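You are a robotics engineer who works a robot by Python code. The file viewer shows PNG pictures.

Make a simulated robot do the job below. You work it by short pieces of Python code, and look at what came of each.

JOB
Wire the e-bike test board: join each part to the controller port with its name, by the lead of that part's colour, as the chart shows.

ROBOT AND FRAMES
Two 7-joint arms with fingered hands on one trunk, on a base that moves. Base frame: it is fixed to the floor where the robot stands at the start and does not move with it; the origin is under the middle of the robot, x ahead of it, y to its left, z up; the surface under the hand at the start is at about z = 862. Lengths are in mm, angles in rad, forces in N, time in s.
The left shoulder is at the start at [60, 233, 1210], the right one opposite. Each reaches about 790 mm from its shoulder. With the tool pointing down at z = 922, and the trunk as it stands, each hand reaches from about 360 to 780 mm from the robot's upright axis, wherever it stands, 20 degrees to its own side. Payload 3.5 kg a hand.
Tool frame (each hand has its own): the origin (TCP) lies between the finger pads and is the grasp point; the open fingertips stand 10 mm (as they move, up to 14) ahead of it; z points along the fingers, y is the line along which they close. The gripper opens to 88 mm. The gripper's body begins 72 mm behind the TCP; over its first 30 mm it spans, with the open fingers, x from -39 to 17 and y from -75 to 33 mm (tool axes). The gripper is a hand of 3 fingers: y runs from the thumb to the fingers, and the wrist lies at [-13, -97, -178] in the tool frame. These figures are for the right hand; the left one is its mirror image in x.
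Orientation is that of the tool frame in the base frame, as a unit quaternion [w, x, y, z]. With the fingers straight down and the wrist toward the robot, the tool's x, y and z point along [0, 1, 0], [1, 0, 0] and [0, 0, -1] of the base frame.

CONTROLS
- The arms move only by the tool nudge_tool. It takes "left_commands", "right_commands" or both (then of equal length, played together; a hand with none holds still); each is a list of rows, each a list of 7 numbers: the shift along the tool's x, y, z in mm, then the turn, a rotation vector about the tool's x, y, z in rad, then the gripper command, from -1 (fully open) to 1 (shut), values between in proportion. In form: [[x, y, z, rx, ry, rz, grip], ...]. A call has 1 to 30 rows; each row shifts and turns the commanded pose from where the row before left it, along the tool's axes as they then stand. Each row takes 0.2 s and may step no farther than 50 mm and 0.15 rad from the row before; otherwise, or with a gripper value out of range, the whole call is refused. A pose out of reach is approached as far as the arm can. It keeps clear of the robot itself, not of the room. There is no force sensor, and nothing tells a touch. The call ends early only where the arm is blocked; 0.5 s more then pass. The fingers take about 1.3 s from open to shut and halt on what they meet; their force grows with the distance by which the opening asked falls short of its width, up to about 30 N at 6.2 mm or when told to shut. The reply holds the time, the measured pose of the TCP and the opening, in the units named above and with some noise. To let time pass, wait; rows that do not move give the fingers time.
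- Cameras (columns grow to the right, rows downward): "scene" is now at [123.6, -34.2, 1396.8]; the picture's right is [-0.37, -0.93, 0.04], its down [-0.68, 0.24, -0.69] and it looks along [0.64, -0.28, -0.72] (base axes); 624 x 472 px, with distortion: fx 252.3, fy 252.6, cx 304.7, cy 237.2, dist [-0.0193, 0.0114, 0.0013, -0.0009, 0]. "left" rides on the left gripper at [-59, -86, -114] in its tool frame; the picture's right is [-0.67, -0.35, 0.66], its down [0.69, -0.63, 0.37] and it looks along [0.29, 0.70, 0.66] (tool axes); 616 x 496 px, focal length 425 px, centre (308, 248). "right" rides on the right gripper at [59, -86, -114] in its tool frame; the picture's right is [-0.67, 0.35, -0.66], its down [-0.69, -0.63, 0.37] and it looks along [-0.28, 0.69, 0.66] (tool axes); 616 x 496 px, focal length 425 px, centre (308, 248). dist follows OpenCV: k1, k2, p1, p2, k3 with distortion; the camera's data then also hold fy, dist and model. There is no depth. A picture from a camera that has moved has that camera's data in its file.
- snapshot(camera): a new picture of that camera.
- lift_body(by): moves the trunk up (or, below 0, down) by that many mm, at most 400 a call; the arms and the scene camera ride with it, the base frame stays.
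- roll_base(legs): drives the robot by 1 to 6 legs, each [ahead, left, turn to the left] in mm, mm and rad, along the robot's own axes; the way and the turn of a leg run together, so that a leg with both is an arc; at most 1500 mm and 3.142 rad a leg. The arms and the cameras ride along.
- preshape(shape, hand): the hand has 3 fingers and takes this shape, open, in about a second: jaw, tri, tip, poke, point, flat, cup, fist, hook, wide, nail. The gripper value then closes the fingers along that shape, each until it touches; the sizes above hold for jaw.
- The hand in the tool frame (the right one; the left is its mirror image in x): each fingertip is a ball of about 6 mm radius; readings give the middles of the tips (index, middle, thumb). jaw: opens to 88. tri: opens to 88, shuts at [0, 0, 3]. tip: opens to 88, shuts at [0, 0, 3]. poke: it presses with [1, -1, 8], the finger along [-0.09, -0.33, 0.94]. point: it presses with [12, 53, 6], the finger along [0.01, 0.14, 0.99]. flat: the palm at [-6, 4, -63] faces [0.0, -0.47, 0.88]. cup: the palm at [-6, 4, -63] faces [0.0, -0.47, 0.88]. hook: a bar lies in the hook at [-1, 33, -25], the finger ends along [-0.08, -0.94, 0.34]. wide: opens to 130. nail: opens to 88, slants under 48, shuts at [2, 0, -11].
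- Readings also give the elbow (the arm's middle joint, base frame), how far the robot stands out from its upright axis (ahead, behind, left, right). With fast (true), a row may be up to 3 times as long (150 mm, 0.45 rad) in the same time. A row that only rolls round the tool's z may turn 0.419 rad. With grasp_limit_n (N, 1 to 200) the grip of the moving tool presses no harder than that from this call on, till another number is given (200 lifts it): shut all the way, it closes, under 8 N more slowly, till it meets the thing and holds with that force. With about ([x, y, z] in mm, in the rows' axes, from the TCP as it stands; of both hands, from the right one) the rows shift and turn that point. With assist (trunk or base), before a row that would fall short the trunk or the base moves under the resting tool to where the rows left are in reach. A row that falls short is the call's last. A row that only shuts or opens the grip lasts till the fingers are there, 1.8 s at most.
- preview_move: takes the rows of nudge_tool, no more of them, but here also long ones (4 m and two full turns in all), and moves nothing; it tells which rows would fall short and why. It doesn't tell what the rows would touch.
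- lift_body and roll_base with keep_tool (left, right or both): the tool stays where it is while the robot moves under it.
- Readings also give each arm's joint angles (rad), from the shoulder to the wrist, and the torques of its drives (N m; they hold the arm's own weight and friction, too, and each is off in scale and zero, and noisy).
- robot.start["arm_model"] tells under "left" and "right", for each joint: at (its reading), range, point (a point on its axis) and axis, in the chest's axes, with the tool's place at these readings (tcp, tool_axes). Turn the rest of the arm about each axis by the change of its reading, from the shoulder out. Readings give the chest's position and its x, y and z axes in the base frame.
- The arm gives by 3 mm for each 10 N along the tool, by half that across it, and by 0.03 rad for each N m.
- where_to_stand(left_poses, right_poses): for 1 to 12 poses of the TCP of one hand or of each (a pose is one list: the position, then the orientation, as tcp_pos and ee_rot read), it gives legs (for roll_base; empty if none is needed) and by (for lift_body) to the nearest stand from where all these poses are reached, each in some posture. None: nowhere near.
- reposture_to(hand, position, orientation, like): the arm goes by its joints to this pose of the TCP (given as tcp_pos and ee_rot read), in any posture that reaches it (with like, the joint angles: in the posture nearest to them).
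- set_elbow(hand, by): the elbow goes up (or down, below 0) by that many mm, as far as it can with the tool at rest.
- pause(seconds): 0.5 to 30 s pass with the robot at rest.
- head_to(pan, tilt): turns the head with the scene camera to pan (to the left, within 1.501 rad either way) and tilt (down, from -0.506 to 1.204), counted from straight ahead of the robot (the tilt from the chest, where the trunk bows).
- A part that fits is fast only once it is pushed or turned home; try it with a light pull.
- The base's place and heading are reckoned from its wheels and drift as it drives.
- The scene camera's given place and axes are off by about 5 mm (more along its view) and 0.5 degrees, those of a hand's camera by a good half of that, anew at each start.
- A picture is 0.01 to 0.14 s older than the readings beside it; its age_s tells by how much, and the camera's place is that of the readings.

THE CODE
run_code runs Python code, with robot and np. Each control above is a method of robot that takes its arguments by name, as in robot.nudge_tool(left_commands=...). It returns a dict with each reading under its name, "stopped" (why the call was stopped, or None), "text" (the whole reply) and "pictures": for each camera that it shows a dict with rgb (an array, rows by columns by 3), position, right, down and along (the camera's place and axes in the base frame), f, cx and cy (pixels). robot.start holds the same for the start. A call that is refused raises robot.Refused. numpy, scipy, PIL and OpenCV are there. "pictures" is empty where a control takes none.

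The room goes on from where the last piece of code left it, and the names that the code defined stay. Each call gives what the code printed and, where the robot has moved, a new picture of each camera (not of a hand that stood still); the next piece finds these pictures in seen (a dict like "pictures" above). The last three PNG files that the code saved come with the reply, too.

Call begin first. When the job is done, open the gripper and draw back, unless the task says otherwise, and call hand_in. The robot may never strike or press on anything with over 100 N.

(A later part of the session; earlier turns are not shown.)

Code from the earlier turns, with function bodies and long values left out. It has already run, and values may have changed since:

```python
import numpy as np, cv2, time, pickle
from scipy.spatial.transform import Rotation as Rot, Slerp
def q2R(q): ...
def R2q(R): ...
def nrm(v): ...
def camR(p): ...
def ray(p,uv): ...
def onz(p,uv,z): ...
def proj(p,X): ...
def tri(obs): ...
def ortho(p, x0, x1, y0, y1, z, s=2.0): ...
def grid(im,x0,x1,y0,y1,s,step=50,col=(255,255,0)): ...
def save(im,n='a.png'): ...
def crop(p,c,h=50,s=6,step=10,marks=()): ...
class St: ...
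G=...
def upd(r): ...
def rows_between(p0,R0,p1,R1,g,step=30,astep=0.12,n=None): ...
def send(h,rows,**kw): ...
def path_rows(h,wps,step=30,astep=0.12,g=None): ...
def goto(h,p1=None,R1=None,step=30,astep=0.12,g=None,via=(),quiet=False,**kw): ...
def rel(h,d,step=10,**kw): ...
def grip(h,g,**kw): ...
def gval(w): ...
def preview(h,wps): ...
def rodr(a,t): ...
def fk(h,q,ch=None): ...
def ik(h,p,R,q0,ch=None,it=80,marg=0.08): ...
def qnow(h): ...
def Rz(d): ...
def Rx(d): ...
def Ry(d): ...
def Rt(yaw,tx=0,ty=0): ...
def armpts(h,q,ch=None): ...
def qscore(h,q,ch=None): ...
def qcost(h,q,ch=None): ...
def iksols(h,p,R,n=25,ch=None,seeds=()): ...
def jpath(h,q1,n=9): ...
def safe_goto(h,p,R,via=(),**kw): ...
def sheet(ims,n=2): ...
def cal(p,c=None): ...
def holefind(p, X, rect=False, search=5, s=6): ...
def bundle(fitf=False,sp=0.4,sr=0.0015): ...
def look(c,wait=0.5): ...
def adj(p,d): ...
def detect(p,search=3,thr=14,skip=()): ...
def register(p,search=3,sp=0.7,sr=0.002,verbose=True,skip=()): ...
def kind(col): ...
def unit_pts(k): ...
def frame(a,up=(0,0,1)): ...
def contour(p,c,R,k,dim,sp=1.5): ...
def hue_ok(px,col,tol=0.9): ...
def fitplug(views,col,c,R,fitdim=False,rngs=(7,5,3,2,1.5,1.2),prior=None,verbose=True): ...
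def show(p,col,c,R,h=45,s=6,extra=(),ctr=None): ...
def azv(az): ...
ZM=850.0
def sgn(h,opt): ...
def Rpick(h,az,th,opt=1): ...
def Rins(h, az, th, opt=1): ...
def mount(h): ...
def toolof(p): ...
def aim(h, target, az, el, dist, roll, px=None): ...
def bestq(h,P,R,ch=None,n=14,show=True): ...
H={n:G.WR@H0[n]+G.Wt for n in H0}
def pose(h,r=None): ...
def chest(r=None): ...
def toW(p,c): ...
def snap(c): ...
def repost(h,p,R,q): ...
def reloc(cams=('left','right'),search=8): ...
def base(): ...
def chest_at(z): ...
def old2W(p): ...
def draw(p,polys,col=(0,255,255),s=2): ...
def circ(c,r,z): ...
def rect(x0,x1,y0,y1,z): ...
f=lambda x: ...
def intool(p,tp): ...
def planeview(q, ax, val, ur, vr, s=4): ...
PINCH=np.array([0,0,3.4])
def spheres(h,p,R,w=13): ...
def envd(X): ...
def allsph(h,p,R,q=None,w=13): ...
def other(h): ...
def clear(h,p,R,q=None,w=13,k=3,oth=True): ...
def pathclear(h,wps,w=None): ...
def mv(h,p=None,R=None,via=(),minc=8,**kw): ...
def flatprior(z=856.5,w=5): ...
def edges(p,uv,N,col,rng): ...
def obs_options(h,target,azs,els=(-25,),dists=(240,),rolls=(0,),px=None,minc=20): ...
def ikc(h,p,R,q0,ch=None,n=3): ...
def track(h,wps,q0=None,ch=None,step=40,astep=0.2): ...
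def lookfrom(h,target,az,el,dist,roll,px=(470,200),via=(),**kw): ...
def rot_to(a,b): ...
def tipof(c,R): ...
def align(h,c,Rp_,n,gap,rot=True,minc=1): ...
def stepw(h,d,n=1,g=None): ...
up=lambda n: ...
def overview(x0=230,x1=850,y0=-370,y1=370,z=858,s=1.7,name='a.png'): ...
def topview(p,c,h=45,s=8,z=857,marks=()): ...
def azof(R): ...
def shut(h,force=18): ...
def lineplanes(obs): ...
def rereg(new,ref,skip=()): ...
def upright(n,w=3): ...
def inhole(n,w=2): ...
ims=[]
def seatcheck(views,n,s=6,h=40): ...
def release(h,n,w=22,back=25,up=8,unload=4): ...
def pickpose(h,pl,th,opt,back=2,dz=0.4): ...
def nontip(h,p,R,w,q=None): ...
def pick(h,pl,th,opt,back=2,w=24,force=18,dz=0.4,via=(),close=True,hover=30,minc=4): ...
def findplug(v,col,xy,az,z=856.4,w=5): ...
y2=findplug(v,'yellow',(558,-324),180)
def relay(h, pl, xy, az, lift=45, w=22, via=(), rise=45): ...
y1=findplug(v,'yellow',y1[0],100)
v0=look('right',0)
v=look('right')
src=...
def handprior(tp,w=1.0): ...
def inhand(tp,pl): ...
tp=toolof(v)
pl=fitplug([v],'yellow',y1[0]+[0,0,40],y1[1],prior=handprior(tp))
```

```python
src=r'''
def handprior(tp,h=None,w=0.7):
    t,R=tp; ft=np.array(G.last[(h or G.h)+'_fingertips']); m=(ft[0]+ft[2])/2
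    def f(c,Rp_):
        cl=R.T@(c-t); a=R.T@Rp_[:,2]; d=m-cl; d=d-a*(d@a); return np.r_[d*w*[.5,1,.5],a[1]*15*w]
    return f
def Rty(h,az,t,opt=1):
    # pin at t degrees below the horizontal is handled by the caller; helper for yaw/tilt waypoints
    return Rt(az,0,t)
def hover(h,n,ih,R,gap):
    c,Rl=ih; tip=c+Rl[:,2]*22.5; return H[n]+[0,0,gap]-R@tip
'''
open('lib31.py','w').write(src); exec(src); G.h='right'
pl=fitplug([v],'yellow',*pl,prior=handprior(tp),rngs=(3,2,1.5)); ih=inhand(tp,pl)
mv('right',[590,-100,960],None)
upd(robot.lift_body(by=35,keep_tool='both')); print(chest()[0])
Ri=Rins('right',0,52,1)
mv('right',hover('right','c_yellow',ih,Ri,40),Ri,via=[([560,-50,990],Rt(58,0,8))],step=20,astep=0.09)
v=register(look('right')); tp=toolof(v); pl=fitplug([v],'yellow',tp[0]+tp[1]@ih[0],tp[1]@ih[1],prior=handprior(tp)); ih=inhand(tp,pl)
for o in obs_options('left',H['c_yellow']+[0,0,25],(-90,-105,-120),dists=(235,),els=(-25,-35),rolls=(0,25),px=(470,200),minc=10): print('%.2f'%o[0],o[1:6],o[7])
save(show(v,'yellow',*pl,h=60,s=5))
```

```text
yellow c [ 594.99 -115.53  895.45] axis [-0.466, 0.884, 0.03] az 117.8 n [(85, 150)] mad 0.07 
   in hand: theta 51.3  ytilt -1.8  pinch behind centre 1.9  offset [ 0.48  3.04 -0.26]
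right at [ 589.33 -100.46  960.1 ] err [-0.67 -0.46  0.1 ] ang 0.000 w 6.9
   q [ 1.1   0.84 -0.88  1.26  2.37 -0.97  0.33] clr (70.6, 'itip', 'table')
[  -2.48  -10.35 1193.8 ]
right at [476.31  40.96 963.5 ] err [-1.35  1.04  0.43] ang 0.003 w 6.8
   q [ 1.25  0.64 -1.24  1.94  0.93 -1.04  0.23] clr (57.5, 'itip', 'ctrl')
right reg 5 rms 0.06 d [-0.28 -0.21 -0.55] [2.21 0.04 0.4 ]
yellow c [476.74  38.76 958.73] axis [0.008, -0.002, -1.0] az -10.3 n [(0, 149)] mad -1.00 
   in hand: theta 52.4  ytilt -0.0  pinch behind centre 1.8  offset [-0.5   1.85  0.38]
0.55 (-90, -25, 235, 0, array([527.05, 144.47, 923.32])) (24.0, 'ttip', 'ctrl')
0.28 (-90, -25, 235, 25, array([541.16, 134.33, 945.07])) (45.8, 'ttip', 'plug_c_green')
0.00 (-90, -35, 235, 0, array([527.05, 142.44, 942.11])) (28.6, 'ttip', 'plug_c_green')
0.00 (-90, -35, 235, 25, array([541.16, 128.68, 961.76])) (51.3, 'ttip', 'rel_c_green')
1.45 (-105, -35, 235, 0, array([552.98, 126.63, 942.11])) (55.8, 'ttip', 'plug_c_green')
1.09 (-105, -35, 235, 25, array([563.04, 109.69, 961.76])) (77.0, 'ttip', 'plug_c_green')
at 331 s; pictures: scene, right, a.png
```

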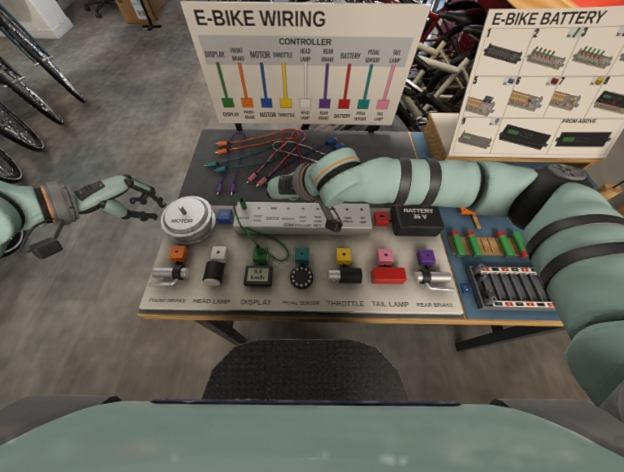

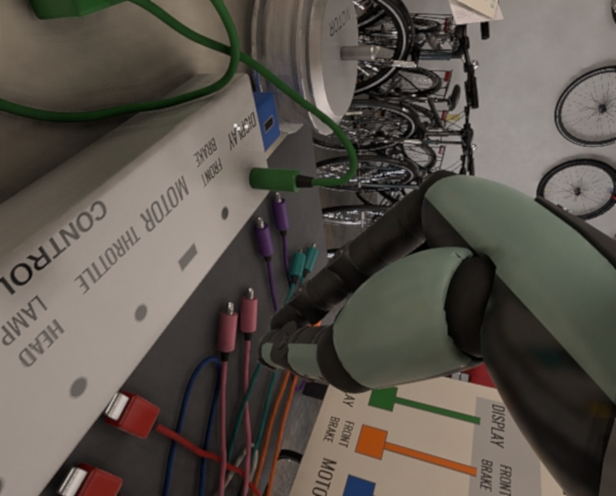

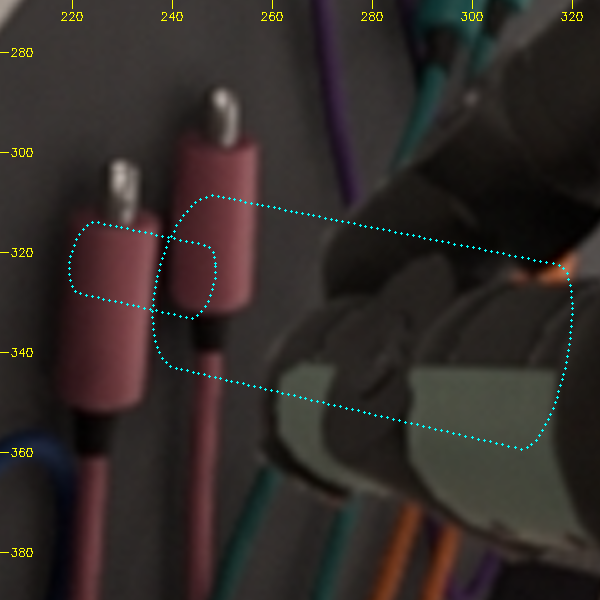

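```python
print(G.last['right_grip_width'],G.last['right_fingertips'])
grip('right',gval(22))
mv('right',[470,-40,1050],Rt(80,5,-10))
a1=look('right')
mv('right',[470,-260,1080],Rt(70,15,0))
sc=overview(); save(a1['rgb'],'b.png')
```

```text
0.0 [[1.5, 3.1, 2.8], [-7.2, -3.0, -40.5], [-0.3, -6.8, 3.5]]
right at [ 469.91  -41.07 1050.8 ] err [-0.09 -1.07  0.8 ] ang 0.003 w 24.1
   q [ 1.52  0.89 -1.19  1.85  1.88 -1.21  0.17] clr (79.1, 'itip', 'ctrl')
right at [ 473.63 -262.06 1079.  ] err [ 3.63 -2.06 -1.  ] ang 0.008 w 24.1
   q [ 1.46  1.35 -1.16  1.75  2.38 -1.54 -0.04] clr (145.9, 'itip', 'ctrl')
at 337 s; pictures: scene, right, a.png, b.png
```

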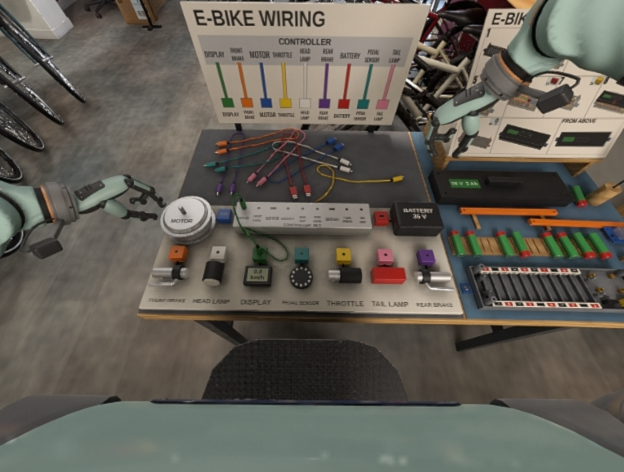

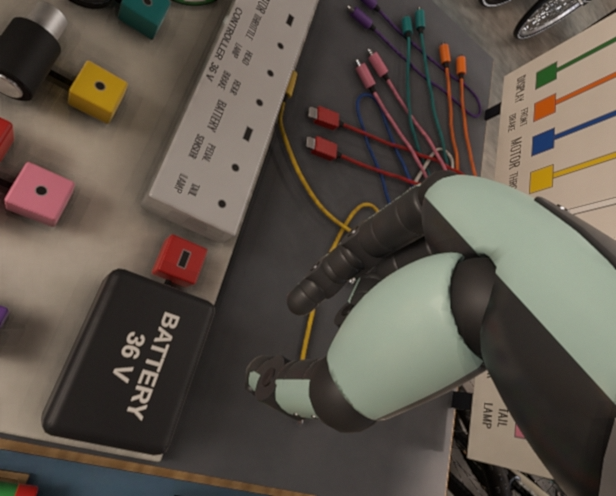

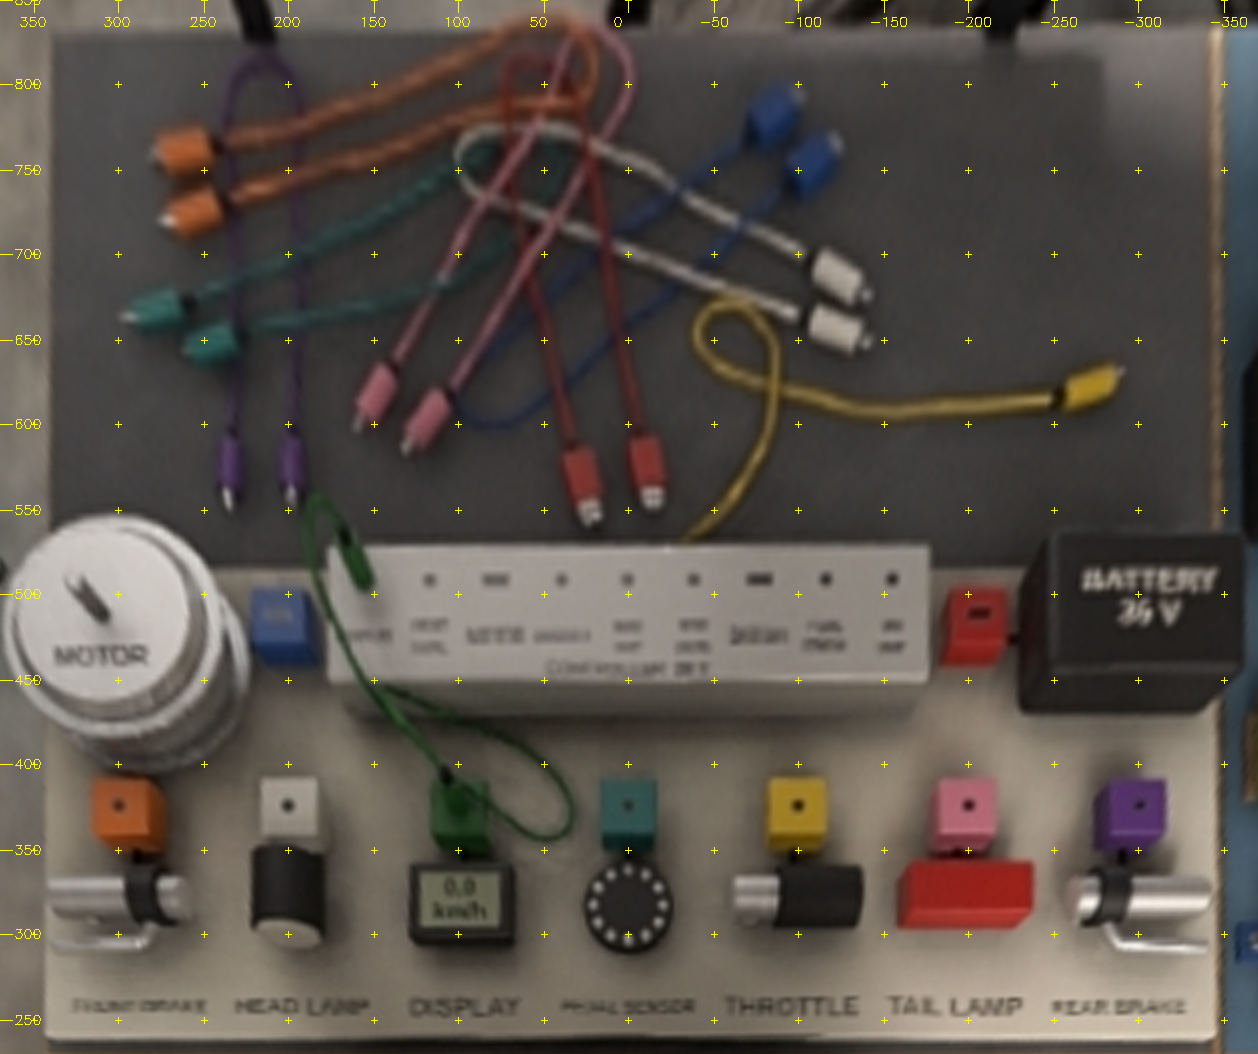

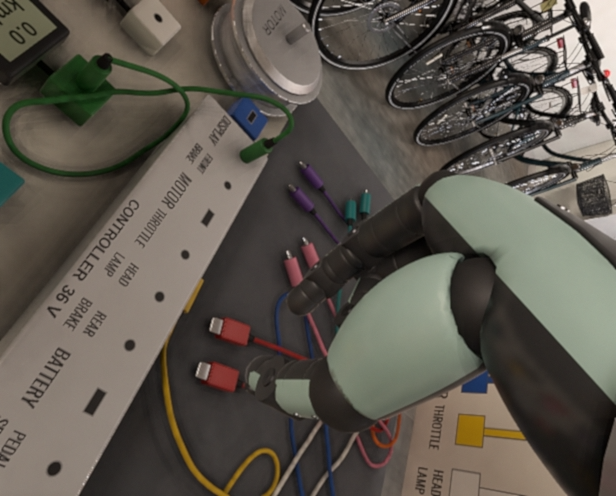

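```python
upd(robot.lift_body(by=-30,keep_tool='both'))
mv('right',[640,-290,950],Rt(30,5,0))
v=register(look('right')); y2=findplug(v,'yellow',(622,-272),-70)
save(show(v,'yellow',*y2))
for th in(30,35,40,45): p,R=pickpose('right',y2,th,2); print(th,nontip('right',p,R,24))
```

```text
right at [ 641.14 -291.25  950.9 ] err [ 1.14 -1.25  0.9 ] ang 0.009 w 24.1
   q [ 1.36  1.05 -1.21  1.18  1.95 -1.08  0.16] clr (31.6, 'flange', 'stand')
right reg 0 rms -1.00 d [0. 0. 0.] [0. 0. 0.]
yellow c [ 621.51 -268.11  856.45] axis [0.308, -0.951, -0.003] az -72.1 n [(115, 115)] mad 0.38 
30 [(19.6, 'cam', 'ctrl'), (24.3, 'ipip', 'table'), (28.1, 'lens', 'ctrl')]
35 [(7.3, 'cam', 'ctrl'), (16.7, 'lens', 'ctrl'), (22.2, 'ipip', 'table')]
40 [(-5.0, 'cam', 'ctrl'), (5.7, 'lens', 'ctrl'), (20.0, 'ipip', 'table')]
45 [(-17.5, 'cam', 'ctrl'), (-3.1, 'lens', 'ctrl'), (17.6, 'ipip', 'table')]
at 340 s; pictures: scene, right, a.png
```

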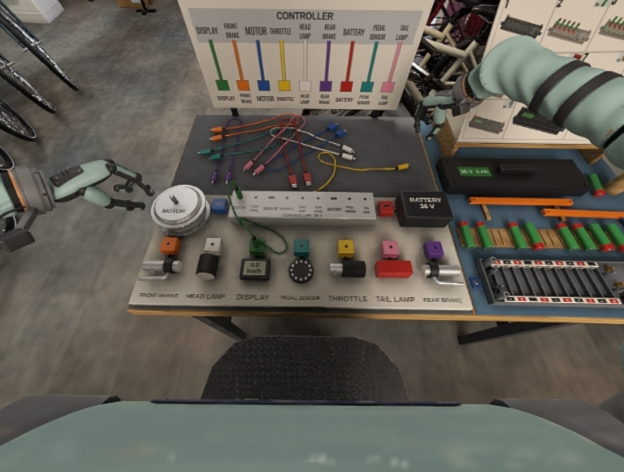

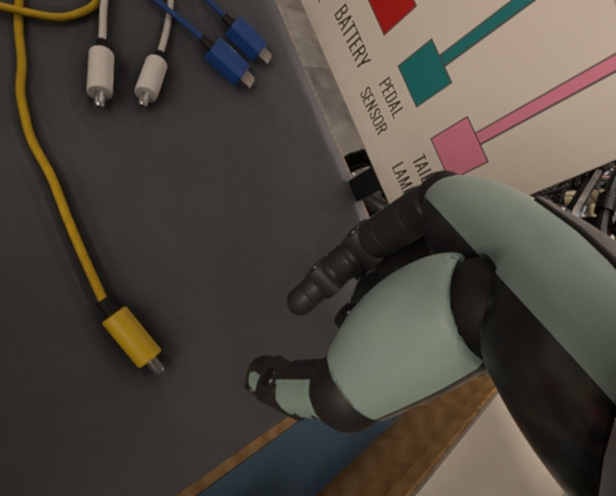

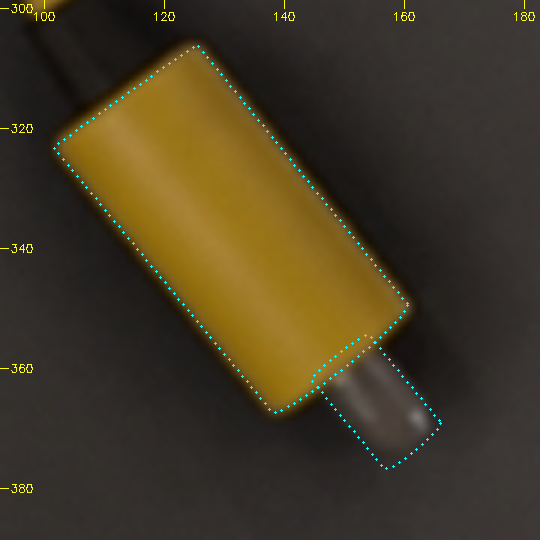

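```python
src=r'''
def tips(h):
    ft=np.array(G.last[h+'_fingertips']); return 'w %.1f idx %s thb %s'%(G.last[h+'_grip_width'],ft[0],ft[2])
def carry(h,wps,nseg=3,pics=None,minc=8):
    for p1,R1 in wps:
        p0,R0=pose(h); p1=np.array(p1,float); rv=Rot.from_matrix(R0.T@R1).as_rotvec()
        for i in range(1,nseg+1):
            mv(h,p0+(p1-p0)*i/nseg,R0@Rot.from_rotvec(rv*i/nseg).as_matrix(),step=15,astep=0.08,quiet=True,minc=minc)
            print('  ',pose(h)[0].round(),tips(h))
            if pics is not None: pics.append(crop(snap(h),(285 if h=='right' else 331,335),55,3,1000))
            if G.last[h+'_grip_width']<2.5: raise RuntimeError('lost')
'''
open('lib32.py','w').write(src); exec(src)
pick('right',y2,35,2,w=24,force=12,dz=0.2)
pics=[crop(snap('right'),(285,335),55,3,1000)]
rel('right',[0,0,30],step=7); print(tips('right')); pics.append(crop(snap('right'),(285,335),55,3,1000))
Ri=Rins('right',95,35,2)
try:
    carry('right',[([610,-220,960],pose('right')[1])],1,pics)
    upd(robot.lift_body(by=30,keep_tool='both'))
    carry('right',[([560,-100,980],Rt(12,0,10)),([490,20,965],Ri)],3,pics)
finally: save(sheet(pics,5))
print(qnow('right'))
```

```text
clear [(7.3, 'cam', 'ctrl'), (16.7, 'lens', 'ctrl'), (22.2, 'ipip', 'table')]
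right at [ 619.4  -263.84  888.2 ] err [-0.89  0.51 -1.49] ang 0.008 w 24.1
   q [ 1.4   0.95 -1.51  1.61  0.95 -1.36  1.21] clr (30.2, 'itip', 'table')
right at [ 621.98 -264.31  859.6 ] err [ 1.69  0.04 -0.09] ang 0.006 w 24.1
right at [ 619.98 -265.18  860.8 ] err [-0.82 -0.84  1.14] ang 0.006 w 22.3
width 9.2 [[1.5, 9.5, 3.0], [-7.2, -3.1, -45.8], [-0.1, -12.2, 1.9]]
right at [ 620.24 -264.84  889.1 ] err [ 0.25  0.44 -1.9 ] ang 0.002 w 9.2
w 9.2 idx [1.5 9.5 3. ] thb [ -0.1 -12.2   1.9]
   [ 608. -221.  960.] w 9.0 idx [0.8 9.9 2.8] thb [  1.5 -11.5   2. ]
   [ 593. -178.  967.] w 9.0 idx [0.8 9.9 2.8] thb [  1.5 -11.5   2. ]
   [ 574. -143.  974.] w 9.0 idx [0.8 9.9 2.8] thb [  1.5 -11.5   2. ]
   [561. -99. 981.] w 9.0 idx [0.8 9.9 2.8] thb [  1.5 -11.5   2. ]
   [536. -59. 975.] w 9.0 idx [0.8 9.9 2.8] thb [  1.5 -11.5   2. ]
   [514. -20. 969.] w 10.9 idx [0.8 9.9 2.8] thb [ -0.5 -10.8   2.2]
   [488.  20. 966.] w 11.4 idx [0.8 9.9 2.8] thb [  1.5 -11.2   2.4]
[ 0.89  0.73 -0.98  1.89  0.81 -0.7   1.84]
at 365 s; pictures: scene, right, a.png
```

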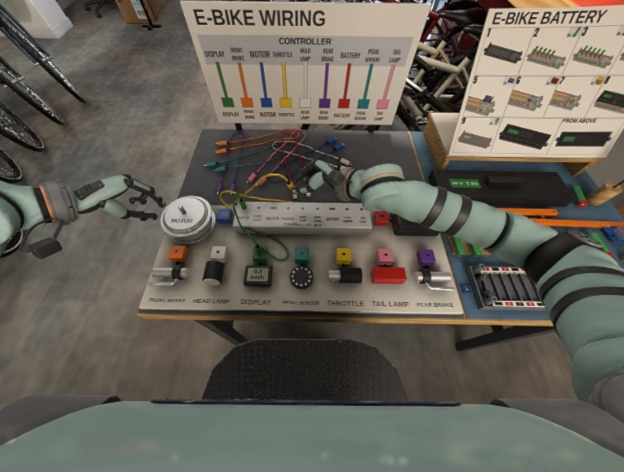

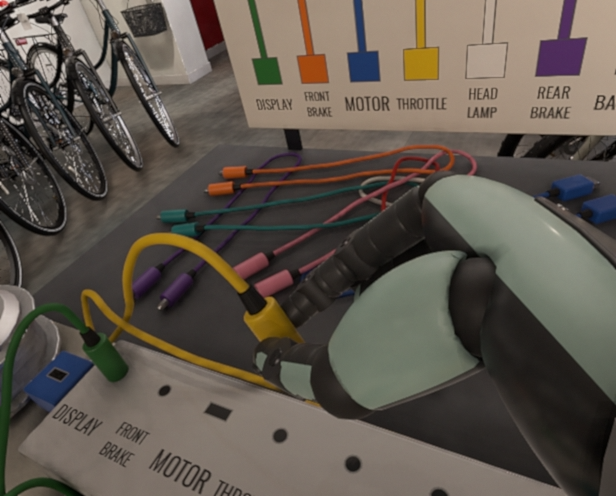

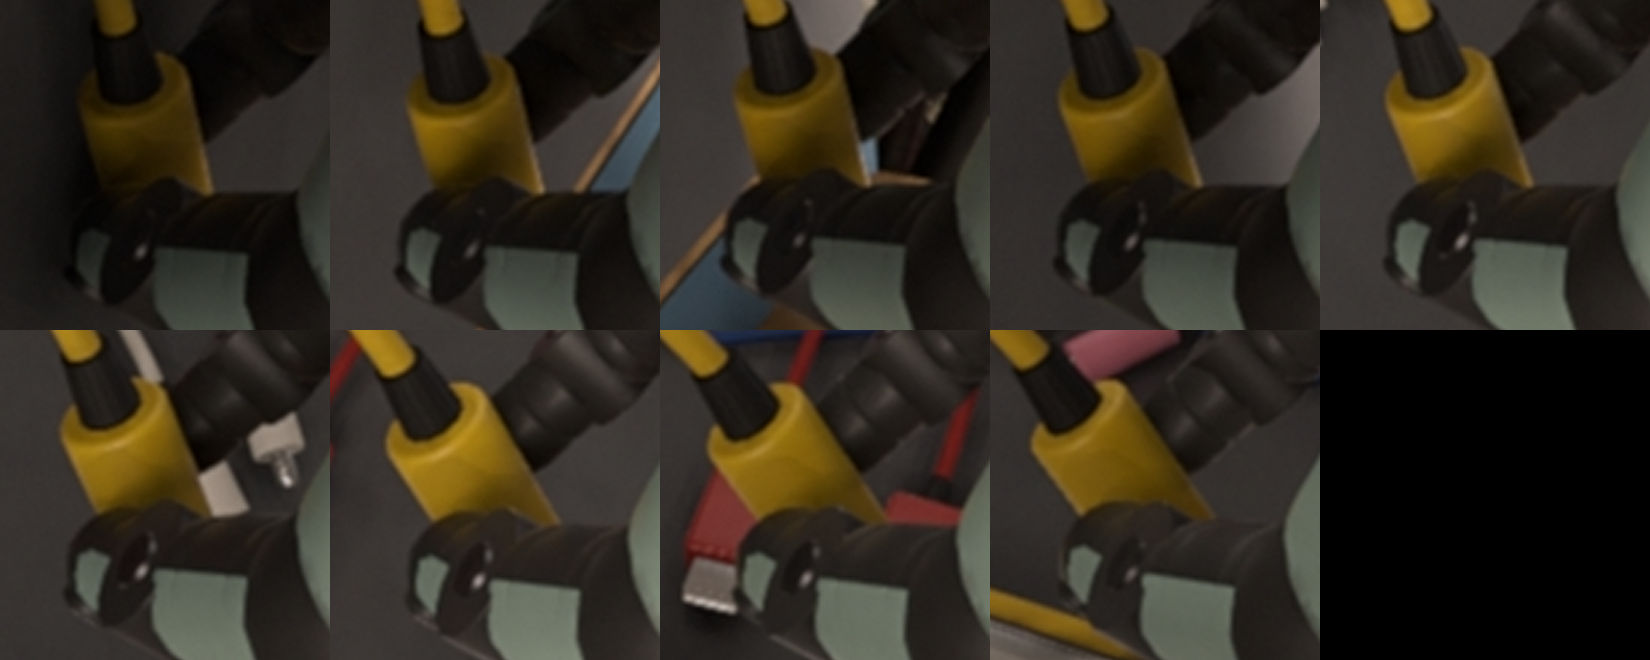

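```python
T=H['c_yellow']+[0,0,45]
L1=lookfrom('left',T,-70,-28,250,30,via=[(np.array([470,220,1030.]),None)])
Rr=register(look('right',0)); tp=toolof(Rr)
pl=fitplug([L1,Rr],'yellow',tp[0]+tp[1]@PINCH,frame(nrm([0,-0.4,-1]),(1,0,0)),prior=handprior(tp,w=0.1)); ih=inhand(tp,pl)
for k in range(2):
    L=rereg(look('left',3),L1); Rr=register(look('right',0),verbose=False); tp=toolof(Rr)
    pl=fitplug([L,Rr],'yellow',*pl,rngs=(3,2,1.5)); ih=inhand(tp,pl)
save(sheet([show(L,'yellow',*pl,h=55),show(Rr,'yellow',*pl,h=55)]))
```

```text
q [ 0.58  0.81 -0.26  1.72  2.   -1.25 -0.19]
left reg 8 rms 0.19 d [ 0.29 -0.99  0.47] [-1.42 -1.24  0.46]
right reg 5 rms 0.03 d [ 1.58 -1.17 -0.45] [ 1.3  -0.08 -0.72]
yellow c [487.77  24.67 961.82] axis [0.011, -0.478, -0.878] az -88.7 n [(75, 88), (62, 147)] mad 0.23 
   in hand: theta 6.3  ytilt -1.9  pinch behind centre 0.5  offset [-0.38  2.24 -2.83]
yellow c [487.72  24.76 961.82] axis [0.007, -0.472, -0.882] az -89.2 n [(77, 88), (66, 147)] mad 0.23 
   in hand: theta 6.7  ytilt -2.1  pinch behind centre 0.5  offset [-0.42  2.28 -2.89]
yellow c [487.73  24.74 961.81] axis [0.007, -0.472, -0.881] az -89.1 n [(77, 88), (65, 147)] mad 0.23 
   in hand: theta 6.7  ytilt -2.1  pinch behind centre 0.5  offset [-0.42  2.29 -2.86]
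at 378 s; pictures: scene, left, a.png
```

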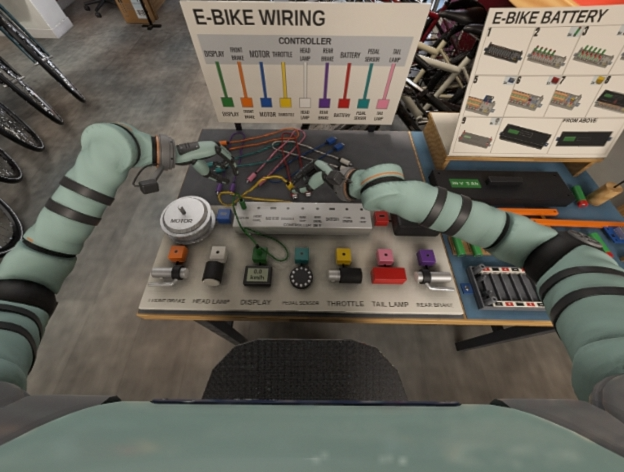

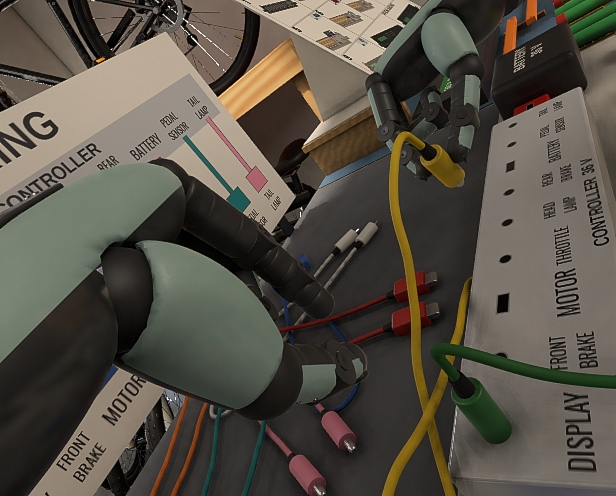

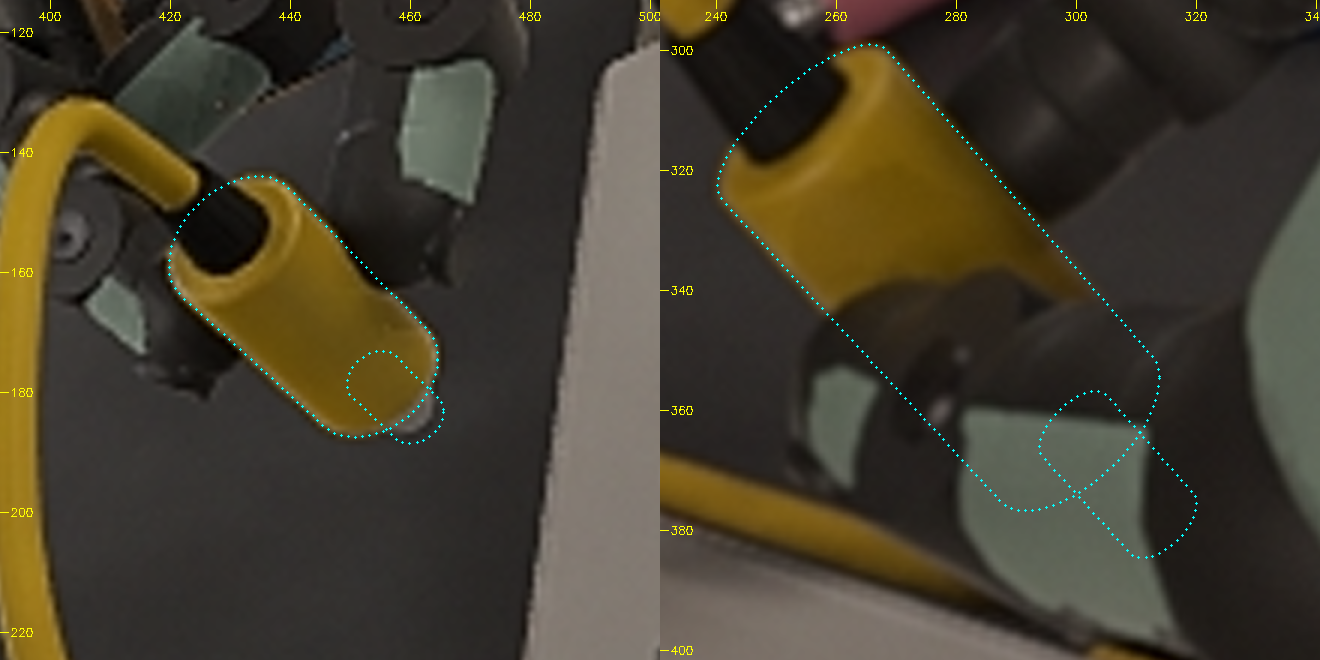

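```python
src=r'''
def laydown(h,ih,xy,az,via=(),w=22,rise=60,z=857.3,lift=45):
    # ih: plug in the tool frame. Keep the pinch axis level.
    c,Rl=ih; a=Rl[:,2]; y=nrm(np.array([0,1.,0])-a*a[1]); A=np.c_[a,y,np.cross(a,y)]
    best=None
    for s in(1,-1):
        aw=azv(az); yw=s*np.cross([0,0,1.],aw); R=np.c_[aw,yw,np.cross(aw,yw)]@A.T
        if best is None or R[2,2]<best[2,2]: best=R
    R=best; p=np.array([xy[0],xy[1],z])-R@c
    mv(h,p+[0,0,lift],R,via=via,step=15,astep=0.08,minc=4)
    goto(h,p+[0,0,8],R,step=10,quiet=True); goto(h,p,R,step=4); print(tips(h))
    grip(h,gval(w)); goto(h,p+[0,0,rise],R,step=10,quiet=True)
'''
open('lib33.py','w').write(src); exec(src)
mv('left',[470,260,1040],None)
laydown('right',ih,(625,-215),-85,via=[([570,-90,960],Rt(8,0,15))],rise=75)
r=upd(robot.preshape(shape='tri',hand='right')); G.grip['right']=-1
for w in(30,20,13): grip('right',gval(w)); print(G.last['right_grip_width'],G.last['right_fingertips'])
grip('right',gval(21))
v=register(look('right')); y2=findplug(v,'yellow',(625,-215),-85); save(show(v,'yellow',*y2))
```

```text
left at [ 470.8  260.9 1040.5] err [0.8 0.9 0.5] ang 0.000 w 12.1
   q [ 0.47  1.05 -0.06  1.73  2.34 -1.41 -0.23] clr (65.9, 'ttip', 'rel_c_green')
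right at [ 628.06 -216.01  909.2 ] err [ 0.88 -2.09  0.63] ang 0.003 w 0.0
   q [ 1.31  0.88 -1.36  1.41  1.19 -1.09  1.2 ] clr (48.4, 'itip', 'table')
right at [ 629.04 -214.98  863.8 ] err [ 1.85 -1.06  0.23] ang 0.003 w 0.0
w 0.0 idx [0.9 2.3 3.7] thb [-1.3 -4.3  1.8]
31.0 [[7.2, 20.6, 3.3], [-8.0, 21.4, 3.3], [-0.6, -20.7, 2.9]]
19.8 [[6.6, 13.7, 2.9], [-7.2, 14.4, 2.5], [-0.1, -15.2, 1.4]]
12.4 [[7.0, 10.7, 2.5], [-6.7, 12.2, 2.7], [0.0, -11.7, 2.4]]
right reg 0 rms -1.00 d [0. 0. 0.] [0. 0. 0.]
yellow c [ 625.  -215.   856.4] axis [0.087, -0.996, 0.0] az -85.0 n [(0, 115)] mad -1.00
at 397 s; pictures: scene, right, left, a.png
```

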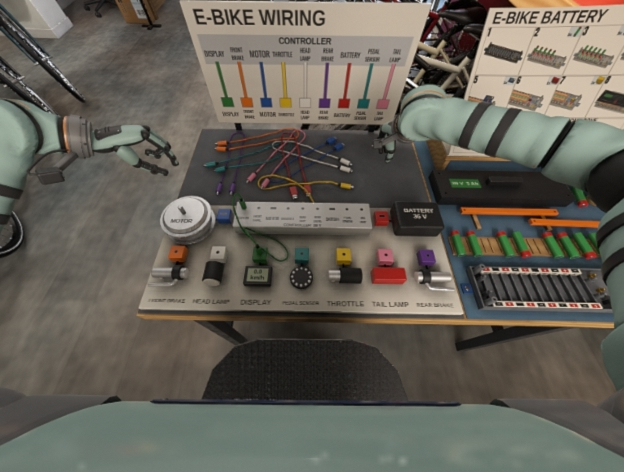

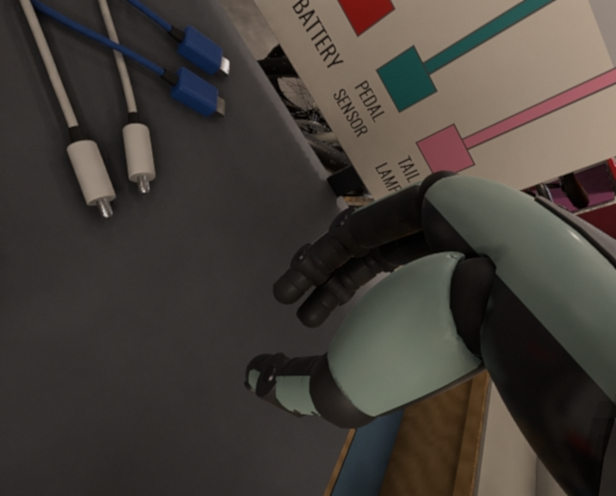

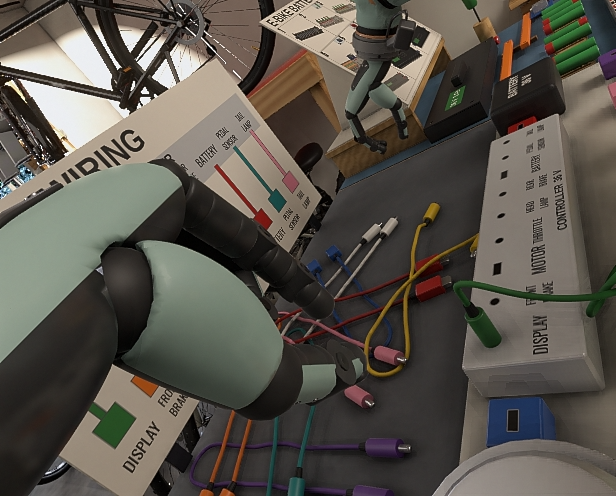

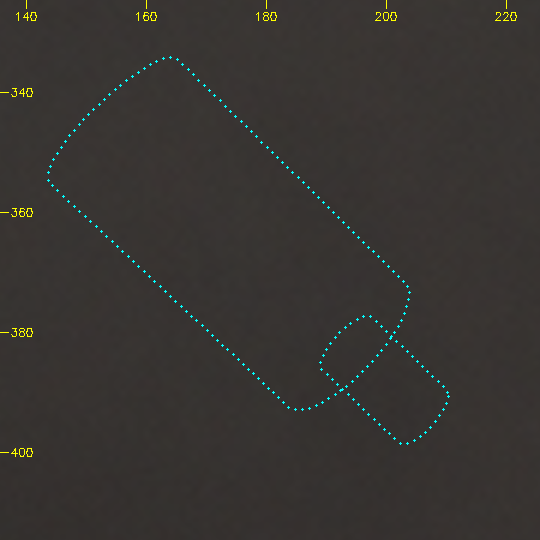

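```python
src=r'''
PINCH=np.array([0,0,2.5])
SPH=[('ttip',0,-12,2.2,6.2,-1),('tdip',0,-21,-16,8,-.7),('tmcp',2,-30,-42,10,-.3),('thenar',8,-25,-62,15,0),('itip',7,12,2.8,6.2,1),('idip',8,18,-11,7,.8),('ipip',9,26,-30,8,.5),('imcp',10,27,-72,9,0),('mtip',-7,12,2.8,6.2,1),('mdip',-7.5,18,-11,7,.8),('mpip',-8,26,-30,8,.5),('mmcp',-8,27,-72,9,0),('palm',-3,0,-88,20,0),('palm2',-8,-35,-105,28,0),('sens',-30,-30,-88,12,0),('flange',-13,-64,-134,44,0),('wrist',-13,-97,-178,50,0),('lens',59,-86,-114,13,0),('cam',64,-98,-125,24,0)]
def nontip(h,p,R,w,q=None): return [c for c in clear(h,p,R,q,w,k=10) if not(c[2] in('table','board') and c[1] in('itip','ttip','idip','tdip','mdip','mtip'))][:3]
def pickpose(h,pl,th,opt,back=2,dz=-0.7,roll=None,w=20,surf=None):
    c,Rp_=pl; R=Rpick(h,azof(Rp_),th,opt); a=azv(azof(Rp_))
    if roll is None: roll=0.75*np.degrees(np.arctan2(7*np.sin(np.radians(abs(th)))+0.6,24))
    y=R[:,1]; ax=np.cross(y,[0,0,1.]); R=Rot.from_rotvec(nrm(ax)*np.radians(roll)).as_matrix()@R   # thumb side down
    t=c-a*back; p=t-R@PINCH
    X,r,n=spheres(h,p,R,15); low=min(X[i,2] for i in range(len(n)) if n[i] in('ttip','itip','mtip'))
    surf=max(ZM,c[2]-8) if surf is None else surf
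    p[2]+=surf+6.0+dz-low
    return p,R
def pick(h,pl,th,opt,back=2,w=21,force=14,dz=-0.7,via=(),close=True,hover=30,minc=4,roll=None,surf=None):
    p,R=pickpose(h,pl,th,opt,back,dz,roll,surf=surf)
    c=nontip(h,p,R,w); print('clear',c)
    if c[0][0]<minc: raise RuntimeError('pick clearance')
    if abs(G.last[h+'_grip_width']-w)>3: grip(h,gval(w))
    mv(h,p+[0,0,hover],R,via=via,minc=minc)
    t=preview(h,[(p,R)])['text']
    if not t.startswith('every'): raise RuntimeError(t[:300])
    c=nontip(h,p,R,w,ik(h,p,R,qnow(h))[0])
    if c[0][0]<minc-4: raise RuntimeError('arm clearance %s'%c)
    goto(h,p+[0,0,14],R,step=8,quiet=True); e1=pose(h)[0]-p-[0,0,14]
    stepw(h,-e1*0.7+[0,0,-7],2); e2=pose(h)[0]-p-[0,0,7]; e=(e2+e1*0.3)/2
    stepw(h,-e+[0,0,-7],3); print('down err',pose(h)[0]-p,G.last[h+'_fingertips'])
    if close: shut(h,force)
def tips(h):
    ft=np.array(G.last[h+'_fingertips']); return 'w %.1f i %s m %s t %s'%(G.last[h+'_grip_width'],ft[0],ft[1],ft[2])
def handprior(tp,h=None,w=0.7):
    t,R=tp; ft=np.array(G.last[(h or G.h)+'_fingertips']); m=((ft[0]+ft[1])/2+ft[2])/2
    def f(c,Rp_):
        cl=R.T@(c-t); a=R.T@Rp_[:,2]; d=m-cl; d=d-a*(d@a); return np.r_[d*w*[.3,1,.3],a[1]*8*w]
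    return f
'''
open('lib34.py','w').write(src); exec(src)
mv('right',[590,-150,945],Rt(5,8,0))
v=register(look('right')); L=register(look('left',0)); X=onz(L,(431,213),856.5); print(X)
y2=findplug([v,L],'yellow',X,-95); save(show(v,'yellow',*y2))
for th in(0,10,20,30): p,R=pickpose('right',y2,th,2); print(th,nontip('right',p,R,21))
```

```text
right at [ 593.09 -150.7   947.8 ] err [ 3.09 -0.7   2.8 ] ang 0.004 w 21.0
   q [ 1.41  0.84 -1.33  1.49  1.46 -1.3   1.35] clr (81.6, 'itip', 'table')
right reg 0 rms -1.00 d [0. 0. 0.] [0. 0. 0.]
left reg 10 rms 0.07 d [-0.37  1.56  0.11] [-0.45 -0.68  0.3 ]
[ 591.47 -118.87  856.5 ]
yellow c [ 590.   -117.47  856.46] axis [-0.212, -0.977, 0.001] az -102.3 n [(113, 113), (25, 39)] mad 0.36 
0 [(30.4, 'ipip', 'table'), (30.4, 'mpip', 'table'), (39.3, 'tmcp', 'table')]
10 [(30.1, 'ipip', 'table'), (33.0, 'mpip', 'table'), (37.7, 'tmcp', 'table')]
20 [(26.2, 'cam', 'ctrl'), (28.7, 'ipip', 'table'), (33.9, 'lens', 'ctrl')]
30 [(6.1, 'cam', 'ctrl'), (19.3, 'lens', 'ctrl'), (26.4, 'ipip', 'table')]
at 399 s; pictures: scene, right, a.png
```

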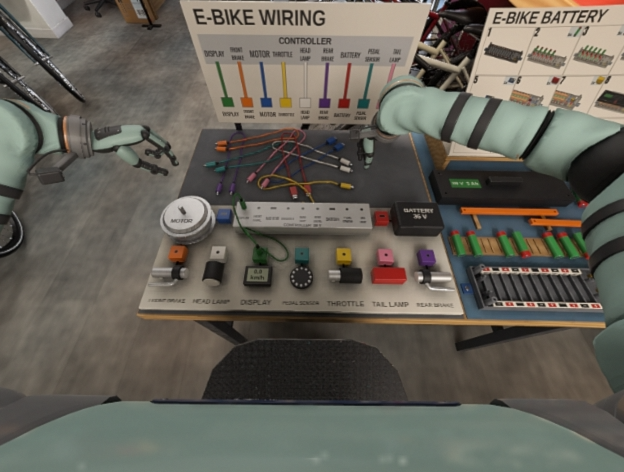

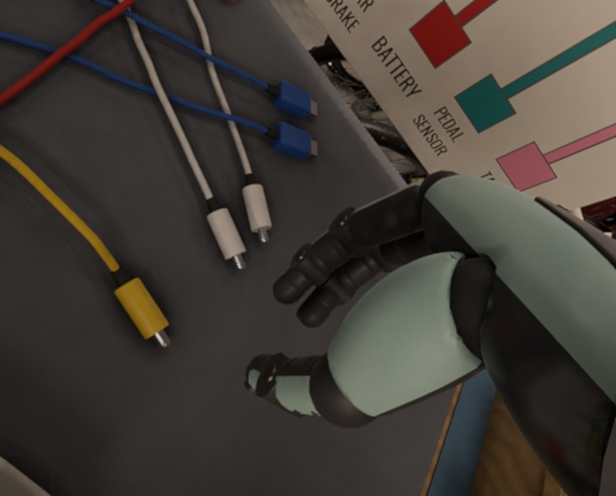

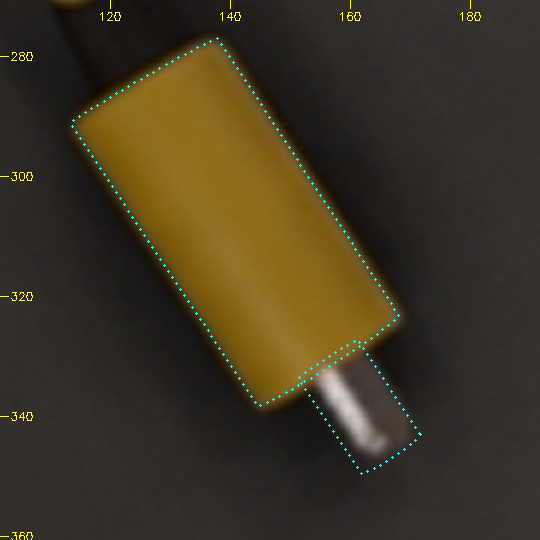

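```python
pick('right',y2,29,2,force=14)
pics=[crop(snap('right'),(285,335),55,3,1000)]
rel('right',[0,0,30],step=7); print(tips('right')); pics.append(crop(snap('right'),(285,335),55,3,1000))
Ri=Rins('right',95,29,2)
try:
    carry('right',[([590,-110,930],pose('right')[1])],1,pics)
    carry('right',[([570,-90,950],Rt(0,0,15)),([545,-40,950],Ri)],3,pics)
finally: save(sheet(pics,5))
print(qnow('right'))
```

```text
clear [(8.0, 'cam', 'ctrl'), (20.5, 'lens', 'ctrl'), (26.7, 'ipip', 'table')]
right at [ 588.52 -115.09  886.7 ] err [-1.89 -0.82 -2.79] ang 0.006 w 21.0
   q [ 1.48  0.37 -1.62  1.21  1.3  -1.87  2.01] clr (29.4, 'ttip', 'table')
down err [-0.23  1.12  2.41] [[6.9, 17.7, 3.5], [-6.4, 17.2, 3.5], [-1.1, -16.2, 2.2]]
width 5.5 [[7.3, 8.5, 3.8], [-8.1, 8.0, 3.5], [-1.8, -9.6, 1.5]]
right at [ 591.84 -114.96  888.3 ] err [-0.19 -0.13 -4.6 ] ang 0.006 w 0.0
w 0.0 i [8.4 1.6 2.6] m [-8.3  0.8  2.4] t [ 0.8 -3.4  1.8]
   [ 590. -108.  932.] w 0.0 i [7.9 1.2 3.3] m [-10.6  -2.2   1.7] t [ 0.4  2.4 -0.5]
Traceback (most recent call last):
  File "code79", line 7, in <module>
    carry('right',[([590,-110,930],pose('right')[1])],1,pics)
    ~~~~~^^^^^^^^^^^^^^^^^^^^^^^^^^^^^^^^^^^^^^^^^^^^^^^^^^^^
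RuntimeError: lost
at 408 s; pictures: scene, right, a.png
```

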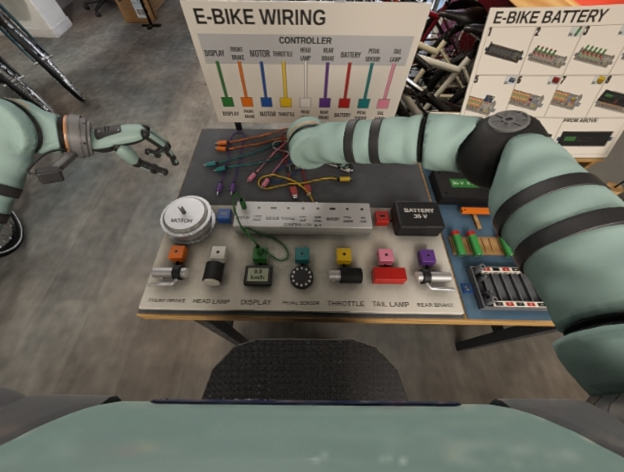

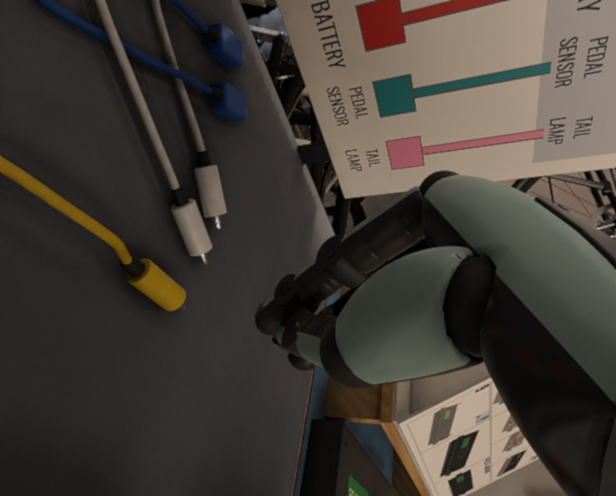

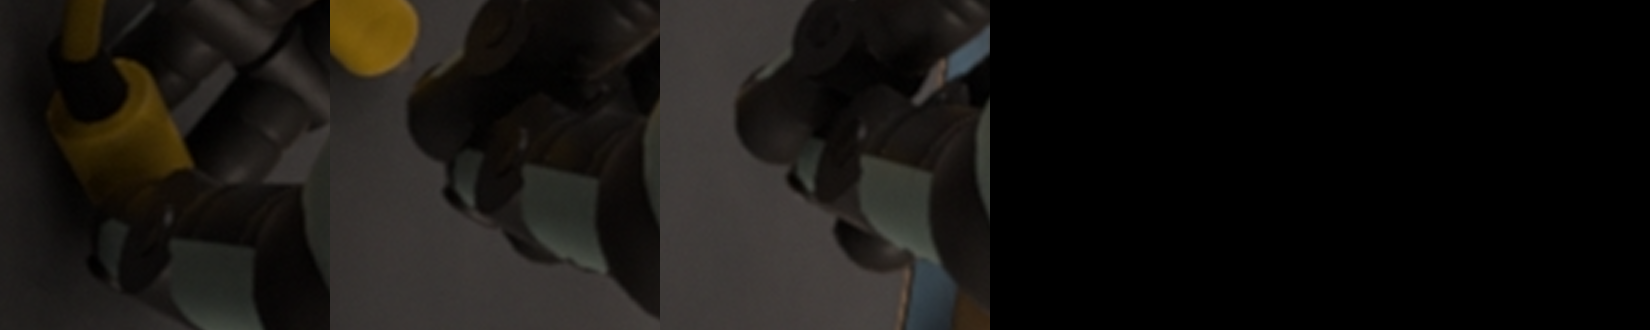

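```python
grip('right',gval(21))
mv('right',[610,-120,930],Rt(0,0,0))
v=register(look('right')); X=onz(v,(157,284),856.5)
L=lookfrom('left',[610,-110,900],-88,-16,250,25,px=(460,200))
ims=[]
for sh in('tri','jaw','tip','nail'):
    upd(robot.preshape(shape=sh,hand='right')); grip('right',gval(22)); t22=tips('right'); grip('right',gval(13)); print(sh,t22,'|',tips('right'))
    L=look('left'); ims.append(planeview(intool(L,toolof(look('right',0))),0,0,(-45,45),(-60,20),s=5))
save(sheet(ims,4)); save(v['rgb'],'b.png')
```

```text
right at [ 610.24 -120.72  928.8 ] err [ 0.24 -0.72 -1.2 ] ang 0.007 w 20.5
   q [ 1.4   0.74 -1.38  1.46  1.23 -1.26  1.57] clr (71.0, 'itip', 'table')
right reg 0 rms -1.00 d [0. 0. 0.] [0. 0. 0.]
Traceback (most recent call last):
  File "code80", line 5, in <module>
    L=lookfrom('left',[610,-110,900],-88,-16,250,25,px=(460,200))
RuntimeError: left hand would fall short: row 1 (row 1: the arm is stretched; short by 77.0 mm and 0.087 rad; the last pose is in reach with the trunk moved by -200.0 mm; with assist the robot looks for a place from which the rows are in reach)
left fingertips at the last pose, as now bent (base frame): [[639.0,
at 411 s; pictures: scene, right
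```

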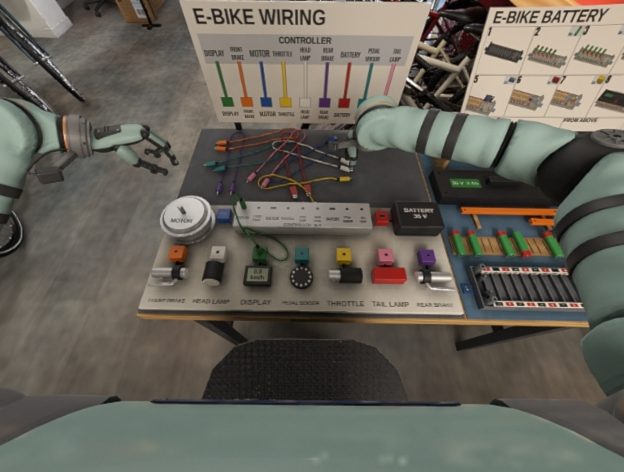

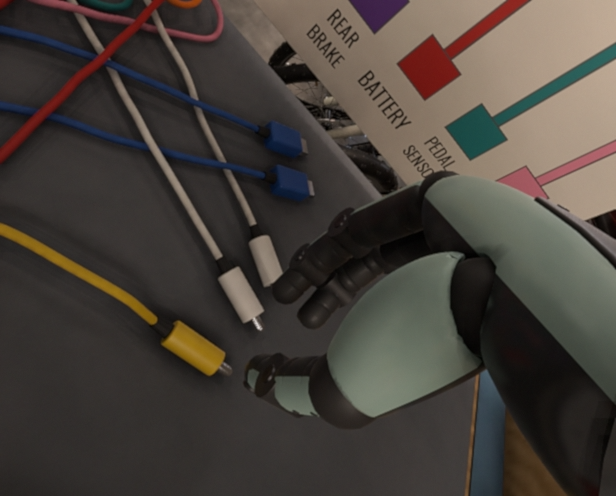

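```python
y2=findplug(v,'yellow',onz(v,(193,348),856.5),-125)
upd(robot.lift_body(by=-70,keep_tool='both')); print(chest()[0])
src=r'''
def bestlook(h,target,azs,els,dists,rolls,px=None,minc=15,pref=None):
    px=px or((470,200) if h=='left' else (146,200))
    o=obs_options(h,target,azs,els,dists,rolls,px,minc)
    if pref: o.sort(key=pref)
    for c in o:
        try:
            mv(h,c[5],c[6],minc=minc-3,quiet=True); print('view',c[1:5],qnow(h)); return register(look(h))
        except RuntimeError as e: print('skip',c[1:5],str(e)[:70])
    raise RuntimeError('no view')
'''
open('lib35.py','w').write(src); exec(src)
L=bestlook('left',[610,-110,905],(-85,-75),(-18,),(260,300),(25,),px=(460,200))
ims=[]
for sh in('tri','jaw','tip','nail'):
    upd(robot.preshape(shape=sh,hand='right')); grip('right',gval(22)); t22=tips('right'); grip('right',gval(13)); print(sh,t22,'|',tips('right'))
    L=look('left'); ims.append(planeview(intool(L,toolof(look('right',0))),0,0,(-45,45),(-60,20),s=5))
save(sheet(ims,4))
```

```text
yellow c [ 617.09 -115.44  856.4 ] axis [-0.577, -0.817, 0.0] az -125.2 n [(14, 116)] mad 0.11 
[  22.43  -10.31 1124.4 ]
view (-85, -18, 300, 25) [ 1.33  0.39 -0.34  0.5   2.35 -1.6  -0.66]
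left reg 0 rms -1.00 d [0. 0. 0.] [0. 0. 0.]
tri w 22.4 i [ 7.7 17.6  3. ] m [-7.1 16.4  2.9] t [ -0.5 -16.9   1.9] | w 11.5 i [6.  8.  2.1] m [-7.2  5.5  0.5] t [ 0.8 -2.2 -1.7]
jaw w 21.7 i [ 4.6 14.9  2.9] m [-8.7 16.5  2.6] t [  1.7 -15.5   2.3] | w 11.9 i [ 4.3 12.3  3.6] m [-8.1 12.8  4.3] t [ -0.5 -12.6   3. ]
tip w 21.5 i [-0.3 15.9  3.6] m [ -8.7  -2.5 -39. ] t [ -0.2 -16.8   2. ] | w 14.7 i [0.6 9.1 3.6] m [ -8.4  -2.4 -40.2] t [  0.1 -11.3   2.9]
nail w 22.1 i [  1.4  16.1 -11.6] m [ -7.4  -2.5 -39.2] t [  2.2 -17.7 -12.3] | w 13.5 i [  2.8  10.3 -11.5] m [ -7.3  -3.5 -39.7] t [  2.  -12.6 -11.4]
at 436 s; pictures: scene, right, left, a.png
```

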